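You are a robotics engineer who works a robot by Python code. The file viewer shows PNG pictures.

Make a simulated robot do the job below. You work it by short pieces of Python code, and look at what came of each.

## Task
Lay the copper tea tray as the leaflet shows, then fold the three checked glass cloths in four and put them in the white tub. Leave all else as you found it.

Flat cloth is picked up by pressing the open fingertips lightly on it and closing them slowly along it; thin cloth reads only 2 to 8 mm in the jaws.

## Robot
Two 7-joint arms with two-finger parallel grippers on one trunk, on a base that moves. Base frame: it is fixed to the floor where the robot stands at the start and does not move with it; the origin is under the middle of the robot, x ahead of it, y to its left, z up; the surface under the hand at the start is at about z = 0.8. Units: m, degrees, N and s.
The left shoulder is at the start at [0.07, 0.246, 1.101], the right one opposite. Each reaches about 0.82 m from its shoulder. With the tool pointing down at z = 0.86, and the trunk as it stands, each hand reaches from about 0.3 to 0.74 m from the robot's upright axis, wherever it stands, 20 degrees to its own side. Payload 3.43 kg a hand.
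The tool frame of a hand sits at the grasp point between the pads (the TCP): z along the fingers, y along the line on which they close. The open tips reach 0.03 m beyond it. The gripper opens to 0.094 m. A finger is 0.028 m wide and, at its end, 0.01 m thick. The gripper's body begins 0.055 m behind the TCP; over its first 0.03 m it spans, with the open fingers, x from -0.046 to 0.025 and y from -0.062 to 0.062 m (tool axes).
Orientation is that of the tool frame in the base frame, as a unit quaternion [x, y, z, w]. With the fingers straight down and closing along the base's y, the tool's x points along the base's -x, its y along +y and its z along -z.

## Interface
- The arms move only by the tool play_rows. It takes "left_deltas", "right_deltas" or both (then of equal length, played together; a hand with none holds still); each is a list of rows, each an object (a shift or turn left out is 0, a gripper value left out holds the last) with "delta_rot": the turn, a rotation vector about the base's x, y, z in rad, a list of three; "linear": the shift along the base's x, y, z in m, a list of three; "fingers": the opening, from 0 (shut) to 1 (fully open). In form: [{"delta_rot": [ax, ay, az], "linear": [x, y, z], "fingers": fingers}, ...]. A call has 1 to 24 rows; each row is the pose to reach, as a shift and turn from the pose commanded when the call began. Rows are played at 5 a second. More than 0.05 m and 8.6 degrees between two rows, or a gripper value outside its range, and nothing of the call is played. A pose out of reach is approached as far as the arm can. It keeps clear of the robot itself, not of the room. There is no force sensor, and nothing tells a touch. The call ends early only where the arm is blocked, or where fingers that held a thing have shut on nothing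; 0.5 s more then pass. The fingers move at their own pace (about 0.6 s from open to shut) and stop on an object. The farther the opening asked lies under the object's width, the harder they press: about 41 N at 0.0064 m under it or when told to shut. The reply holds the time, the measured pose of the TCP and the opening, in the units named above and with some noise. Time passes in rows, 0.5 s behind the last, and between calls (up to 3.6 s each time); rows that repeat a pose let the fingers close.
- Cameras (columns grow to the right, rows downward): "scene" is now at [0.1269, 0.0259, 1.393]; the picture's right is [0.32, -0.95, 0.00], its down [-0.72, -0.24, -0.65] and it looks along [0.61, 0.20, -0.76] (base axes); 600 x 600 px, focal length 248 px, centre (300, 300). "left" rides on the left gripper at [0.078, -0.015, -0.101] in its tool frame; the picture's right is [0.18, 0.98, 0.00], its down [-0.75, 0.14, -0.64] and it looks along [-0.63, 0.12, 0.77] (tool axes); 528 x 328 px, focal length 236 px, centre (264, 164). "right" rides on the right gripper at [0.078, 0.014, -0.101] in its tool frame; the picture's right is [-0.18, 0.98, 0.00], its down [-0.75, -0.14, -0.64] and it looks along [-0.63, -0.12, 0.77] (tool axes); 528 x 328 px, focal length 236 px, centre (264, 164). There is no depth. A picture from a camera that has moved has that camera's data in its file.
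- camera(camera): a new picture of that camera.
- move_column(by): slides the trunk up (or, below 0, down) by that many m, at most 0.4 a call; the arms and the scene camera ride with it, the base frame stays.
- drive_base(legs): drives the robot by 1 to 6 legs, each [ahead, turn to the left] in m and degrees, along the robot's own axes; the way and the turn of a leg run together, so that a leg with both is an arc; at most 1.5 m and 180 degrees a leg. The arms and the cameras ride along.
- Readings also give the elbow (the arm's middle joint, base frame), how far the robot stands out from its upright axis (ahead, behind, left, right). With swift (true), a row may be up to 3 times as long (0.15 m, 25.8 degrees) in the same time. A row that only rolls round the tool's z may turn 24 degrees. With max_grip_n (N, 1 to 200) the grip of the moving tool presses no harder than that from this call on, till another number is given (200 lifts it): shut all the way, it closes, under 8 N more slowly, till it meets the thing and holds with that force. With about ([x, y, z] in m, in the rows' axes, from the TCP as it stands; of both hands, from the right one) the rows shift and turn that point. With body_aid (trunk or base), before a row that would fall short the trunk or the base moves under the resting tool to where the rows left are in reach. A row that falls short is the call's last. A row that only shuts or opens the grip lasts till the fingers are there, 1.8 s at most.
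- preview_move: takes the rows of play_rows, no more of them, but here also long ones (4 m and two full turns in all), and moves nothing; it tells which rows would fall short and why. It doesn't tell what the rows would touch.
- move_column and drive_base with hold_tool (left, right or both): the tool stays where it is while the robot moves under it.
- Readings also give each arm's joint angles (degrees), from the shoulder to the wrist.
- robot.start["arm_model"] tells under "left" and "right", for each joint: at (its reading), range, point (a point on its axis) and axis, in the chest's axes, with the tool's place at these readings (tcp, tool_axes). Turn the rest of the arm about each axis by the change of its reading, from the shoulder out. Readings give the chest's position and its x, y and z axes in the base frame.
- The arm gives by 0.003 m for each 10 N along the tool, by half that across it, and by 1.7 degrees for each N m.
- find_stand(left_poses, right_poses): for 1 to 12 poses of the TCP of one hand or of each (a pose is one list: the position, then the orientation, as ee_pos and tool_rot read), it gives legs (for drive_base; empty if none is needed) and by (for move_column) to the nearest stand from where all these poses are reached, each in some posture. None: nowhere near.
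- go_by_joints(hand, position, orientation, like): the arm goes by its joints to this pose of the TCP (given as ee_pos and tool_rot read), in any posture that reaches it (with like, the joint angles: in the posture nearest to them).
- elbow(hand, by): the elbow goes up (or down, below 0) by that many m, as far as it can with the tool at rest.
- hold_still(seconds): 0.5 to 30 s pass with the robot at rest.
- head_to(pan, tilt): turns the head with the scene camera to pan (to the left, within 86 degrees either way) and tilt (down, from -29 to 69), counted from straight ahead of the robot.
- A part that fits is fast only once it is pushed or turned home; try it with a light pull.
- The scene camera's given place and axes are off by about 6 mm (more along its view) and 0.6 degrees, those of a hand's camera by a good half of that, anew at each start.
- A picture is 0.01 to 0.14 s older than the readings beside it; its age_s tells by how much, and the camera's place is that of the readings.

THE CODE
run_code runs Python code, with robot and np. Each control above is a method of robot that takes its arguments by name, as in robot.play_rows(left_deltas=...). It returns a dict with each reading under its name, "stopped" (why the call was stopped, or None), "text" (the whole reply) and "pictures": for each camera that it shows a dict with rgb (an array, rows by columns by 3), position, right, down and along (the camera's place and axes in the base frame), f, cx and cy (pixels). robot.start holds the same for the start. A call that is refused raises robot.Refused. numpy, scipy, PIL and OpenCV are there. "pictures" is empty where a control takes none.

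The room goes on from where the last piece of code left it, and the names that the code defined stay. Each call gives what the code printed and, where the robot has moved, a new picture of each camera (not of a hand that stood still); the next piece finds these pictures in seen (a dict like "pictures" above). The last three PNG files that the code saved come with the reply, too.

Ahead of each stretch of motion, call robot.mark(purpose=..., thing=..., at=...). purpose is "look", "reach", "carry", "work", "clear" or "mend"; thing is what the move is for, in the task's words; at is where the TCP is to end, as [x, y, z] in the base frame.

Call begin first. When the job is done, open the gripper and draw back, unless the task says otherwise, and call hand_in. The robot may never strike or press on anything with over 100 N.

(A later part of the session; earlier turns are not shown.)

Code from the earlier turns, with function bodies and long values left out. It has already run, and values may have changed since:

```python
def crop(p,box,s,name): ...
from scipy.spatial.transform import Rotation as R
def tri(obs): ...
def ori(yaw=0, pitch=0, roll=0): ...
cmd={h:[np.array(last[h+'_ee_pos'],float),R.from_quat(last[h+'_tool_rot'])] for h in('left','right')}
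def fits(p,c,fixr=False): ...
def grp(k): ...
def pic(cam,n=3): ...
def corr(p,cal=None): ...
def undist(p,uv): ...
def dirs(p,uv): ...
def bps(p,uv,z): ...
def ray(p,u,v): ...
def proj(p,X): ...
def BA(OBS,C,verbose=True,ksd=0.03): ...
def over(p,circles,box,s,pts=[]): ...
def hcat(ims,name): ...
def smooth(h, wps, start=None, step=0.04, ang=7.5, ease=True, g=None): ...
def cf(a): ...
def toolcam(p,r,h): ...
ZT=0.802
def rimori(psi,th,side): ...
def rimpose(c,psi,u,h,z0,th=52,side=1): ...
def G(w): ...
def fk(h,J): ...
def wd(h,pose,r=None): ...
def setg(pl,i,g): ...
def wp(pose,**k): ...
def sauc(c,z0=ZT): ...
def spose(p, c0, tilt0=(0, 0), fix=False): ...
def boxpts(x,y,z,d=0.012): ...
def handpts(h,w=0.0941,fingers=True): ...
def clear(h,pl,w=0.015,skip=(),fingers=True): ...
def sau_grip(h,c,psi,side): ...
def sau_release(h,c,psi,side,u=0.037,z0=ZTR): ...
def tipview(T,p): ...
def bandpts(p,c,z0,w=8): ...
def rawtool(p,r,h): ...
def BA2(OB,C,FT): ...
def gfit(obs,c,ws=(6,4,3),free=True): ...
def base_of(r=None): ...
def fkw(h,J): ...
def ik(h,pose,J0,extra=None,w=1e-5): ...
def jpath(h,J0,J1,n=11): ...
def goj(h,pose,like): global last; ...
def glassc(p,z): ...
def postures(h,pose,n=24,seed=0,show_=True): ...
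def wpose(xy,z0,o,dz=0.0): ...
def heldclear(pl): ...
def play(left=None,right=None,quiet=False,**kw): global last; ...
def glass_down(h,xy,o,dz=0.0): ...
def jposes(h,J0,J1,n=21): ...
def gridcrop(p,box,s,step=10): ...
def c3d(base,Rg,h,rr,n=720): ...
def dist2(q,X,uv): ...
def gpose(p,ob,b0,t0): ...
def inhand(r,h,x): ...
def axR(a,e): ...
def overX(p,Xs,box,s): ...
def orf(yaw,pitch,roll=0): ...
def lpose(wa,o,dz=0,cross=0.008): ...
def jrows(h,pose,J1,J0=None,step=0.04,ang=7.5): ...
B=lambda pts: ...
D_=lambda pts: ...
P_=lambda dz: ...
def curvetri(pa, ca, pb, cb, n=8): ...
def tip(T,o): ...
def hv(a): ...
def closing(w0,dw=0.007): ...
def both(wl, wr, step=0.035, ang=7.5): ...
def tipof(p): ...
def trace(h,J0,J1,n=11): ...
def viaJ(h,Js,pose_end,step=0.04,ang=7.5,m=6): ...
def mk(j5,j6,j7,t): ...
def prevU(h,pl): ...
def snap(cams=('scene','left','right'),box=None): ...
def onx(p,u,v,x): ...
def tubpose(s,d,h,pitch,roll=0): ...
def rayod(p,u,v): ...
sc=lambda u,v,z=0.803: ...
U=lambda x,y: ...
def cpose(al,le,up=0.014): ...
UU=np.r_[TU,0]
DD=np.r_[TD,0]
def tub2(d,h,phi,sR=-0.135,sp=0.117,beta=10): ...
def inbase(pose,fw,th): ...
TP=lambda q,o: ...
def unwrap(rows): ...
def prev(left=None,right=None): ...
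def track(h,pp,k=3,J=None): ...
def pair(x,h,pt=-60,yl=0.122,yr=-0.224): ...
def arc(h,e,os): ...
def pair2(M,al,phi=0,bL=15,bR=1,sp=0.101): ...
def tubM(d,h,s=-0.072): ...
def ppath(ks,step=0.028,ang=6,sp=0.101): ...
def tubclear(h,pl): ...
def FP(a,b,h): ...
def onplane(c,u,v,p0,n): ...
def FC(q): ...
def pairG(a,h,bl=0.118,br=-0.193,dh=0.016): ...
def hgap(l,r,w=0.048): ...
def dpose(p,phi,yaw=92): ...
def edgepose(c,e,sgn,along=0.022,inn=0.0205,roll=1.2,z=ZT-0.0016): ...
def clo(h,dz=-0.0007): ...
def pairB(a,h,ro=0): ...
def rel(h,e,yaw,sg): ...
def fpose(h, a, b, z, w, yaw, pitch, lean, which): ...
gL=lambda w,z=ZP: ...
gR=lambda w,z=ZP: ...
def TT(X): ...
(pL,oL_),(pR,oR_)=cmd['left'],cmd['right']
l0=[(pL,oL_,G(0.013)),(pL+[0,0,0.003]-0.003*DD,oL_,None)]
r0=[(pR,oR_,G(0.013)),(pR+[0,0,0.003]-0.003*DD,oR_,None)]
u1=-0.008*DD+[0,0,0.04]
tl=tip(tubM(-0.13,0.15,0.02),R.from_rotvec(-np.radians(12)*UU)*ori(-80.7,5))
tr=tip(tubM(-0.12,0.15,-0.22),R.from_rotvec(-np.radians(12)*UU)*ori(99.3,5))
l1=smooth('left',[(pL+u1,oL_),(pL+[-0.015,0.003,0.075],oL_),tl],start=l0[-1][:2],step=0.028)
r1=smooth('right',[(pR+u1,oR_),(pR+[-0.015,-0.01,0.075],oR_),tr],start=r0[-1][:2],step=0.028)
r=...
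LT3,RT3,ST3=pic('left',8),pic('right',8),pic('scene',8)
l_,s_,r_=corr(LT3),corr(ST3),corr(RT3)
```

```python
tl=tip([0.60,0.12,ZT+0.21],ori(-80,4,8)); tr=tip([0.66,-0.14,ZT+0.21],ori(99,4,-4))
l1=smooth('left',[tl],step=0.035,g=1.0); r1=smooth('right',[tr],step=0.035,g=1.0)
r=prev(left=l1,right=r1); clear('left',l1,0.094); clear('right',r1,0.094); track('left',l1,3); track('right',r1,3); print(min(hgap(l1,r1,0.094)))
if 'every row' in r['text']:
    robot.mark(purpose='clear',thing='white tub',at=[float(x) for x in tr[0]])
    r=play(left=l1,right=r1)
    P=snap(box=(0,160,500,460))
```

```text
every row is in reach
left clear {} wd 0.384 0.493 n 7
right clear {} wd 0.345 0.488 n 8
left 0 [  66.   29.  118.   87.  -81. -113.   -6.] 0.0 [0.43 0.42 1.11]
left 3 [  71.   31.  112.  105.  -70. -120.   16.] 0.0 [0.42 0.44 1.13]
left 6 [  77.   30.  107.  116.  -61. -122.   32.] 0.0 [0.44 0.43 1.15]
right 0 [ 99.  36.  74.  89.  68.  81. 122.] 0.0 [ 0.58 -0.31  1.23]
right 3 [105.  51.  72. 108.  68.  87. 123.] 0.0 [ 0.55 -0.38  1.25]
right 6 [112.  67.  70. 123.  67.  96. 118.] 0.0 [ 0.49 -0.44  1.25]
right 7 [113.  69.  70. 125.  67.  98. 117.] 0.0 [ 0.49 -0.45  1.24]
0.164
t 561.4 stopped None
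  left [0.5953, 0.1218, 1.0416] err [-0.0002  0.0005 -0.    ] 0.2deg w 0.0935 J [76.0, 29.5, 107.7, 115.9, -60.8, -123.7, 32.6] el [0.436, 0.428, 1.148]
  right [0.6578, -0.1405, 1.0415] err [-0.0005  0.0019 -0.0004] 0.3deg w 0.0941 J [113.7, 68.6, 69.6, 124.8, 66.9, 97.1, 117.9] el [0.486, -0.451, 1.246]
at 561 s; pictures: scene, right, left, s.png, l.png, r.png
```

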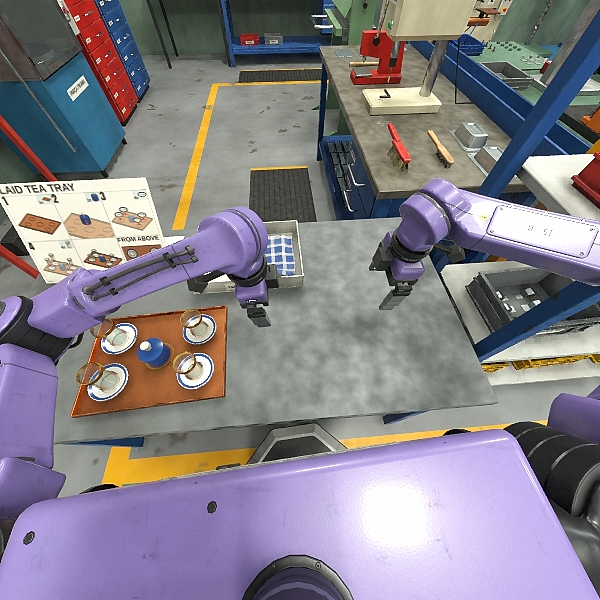

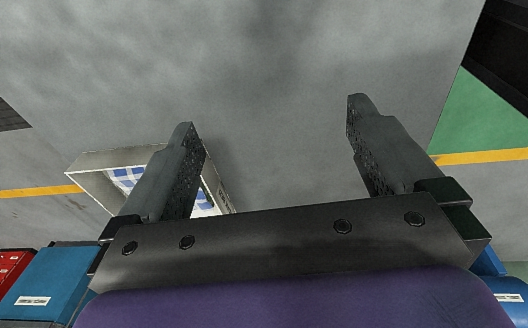

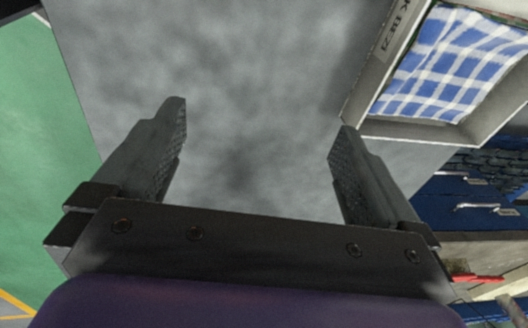

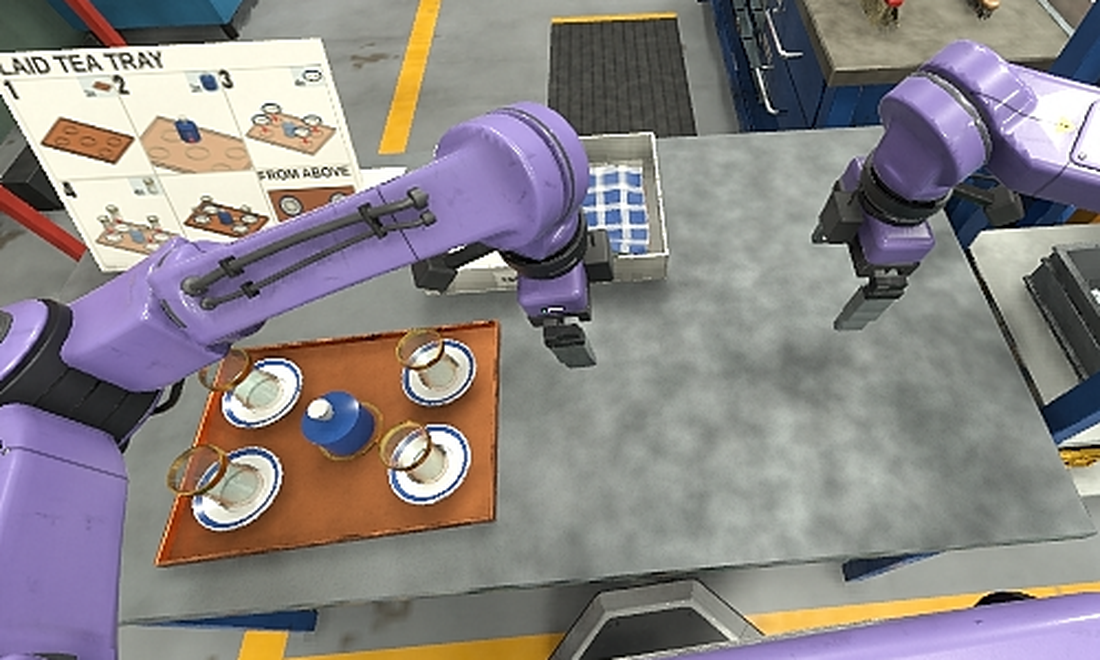

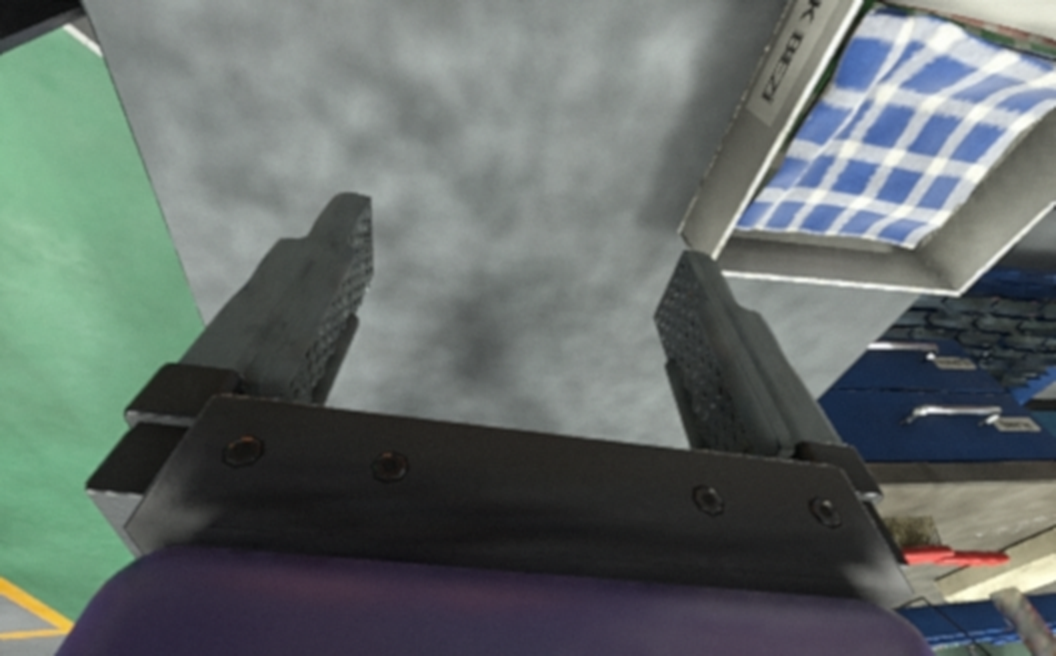

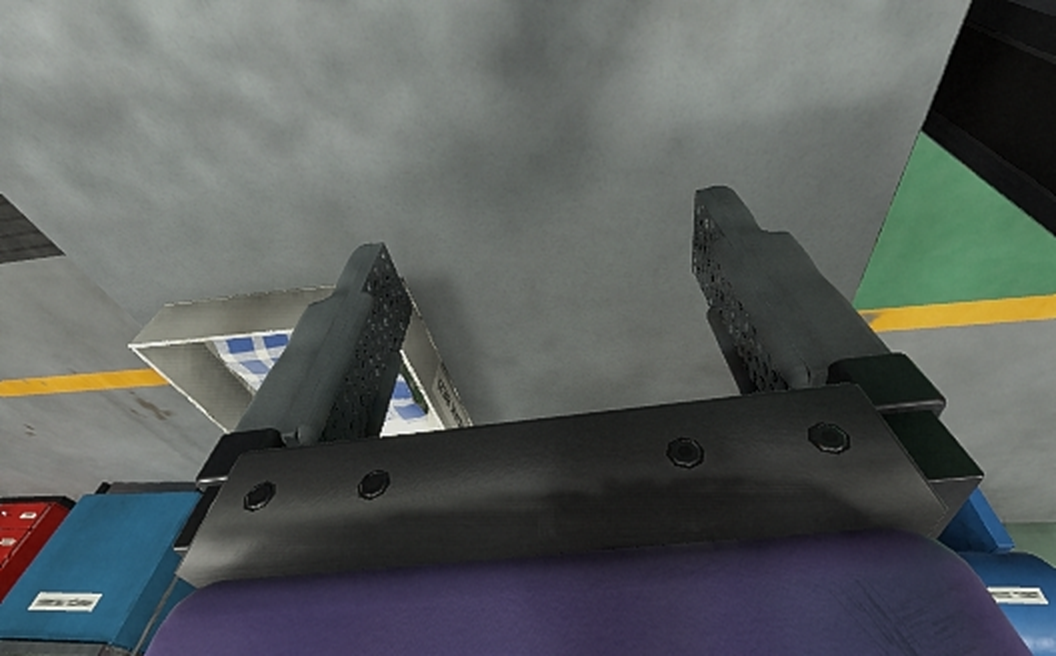

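Request:
hand_in()

```text
Handed in.
```

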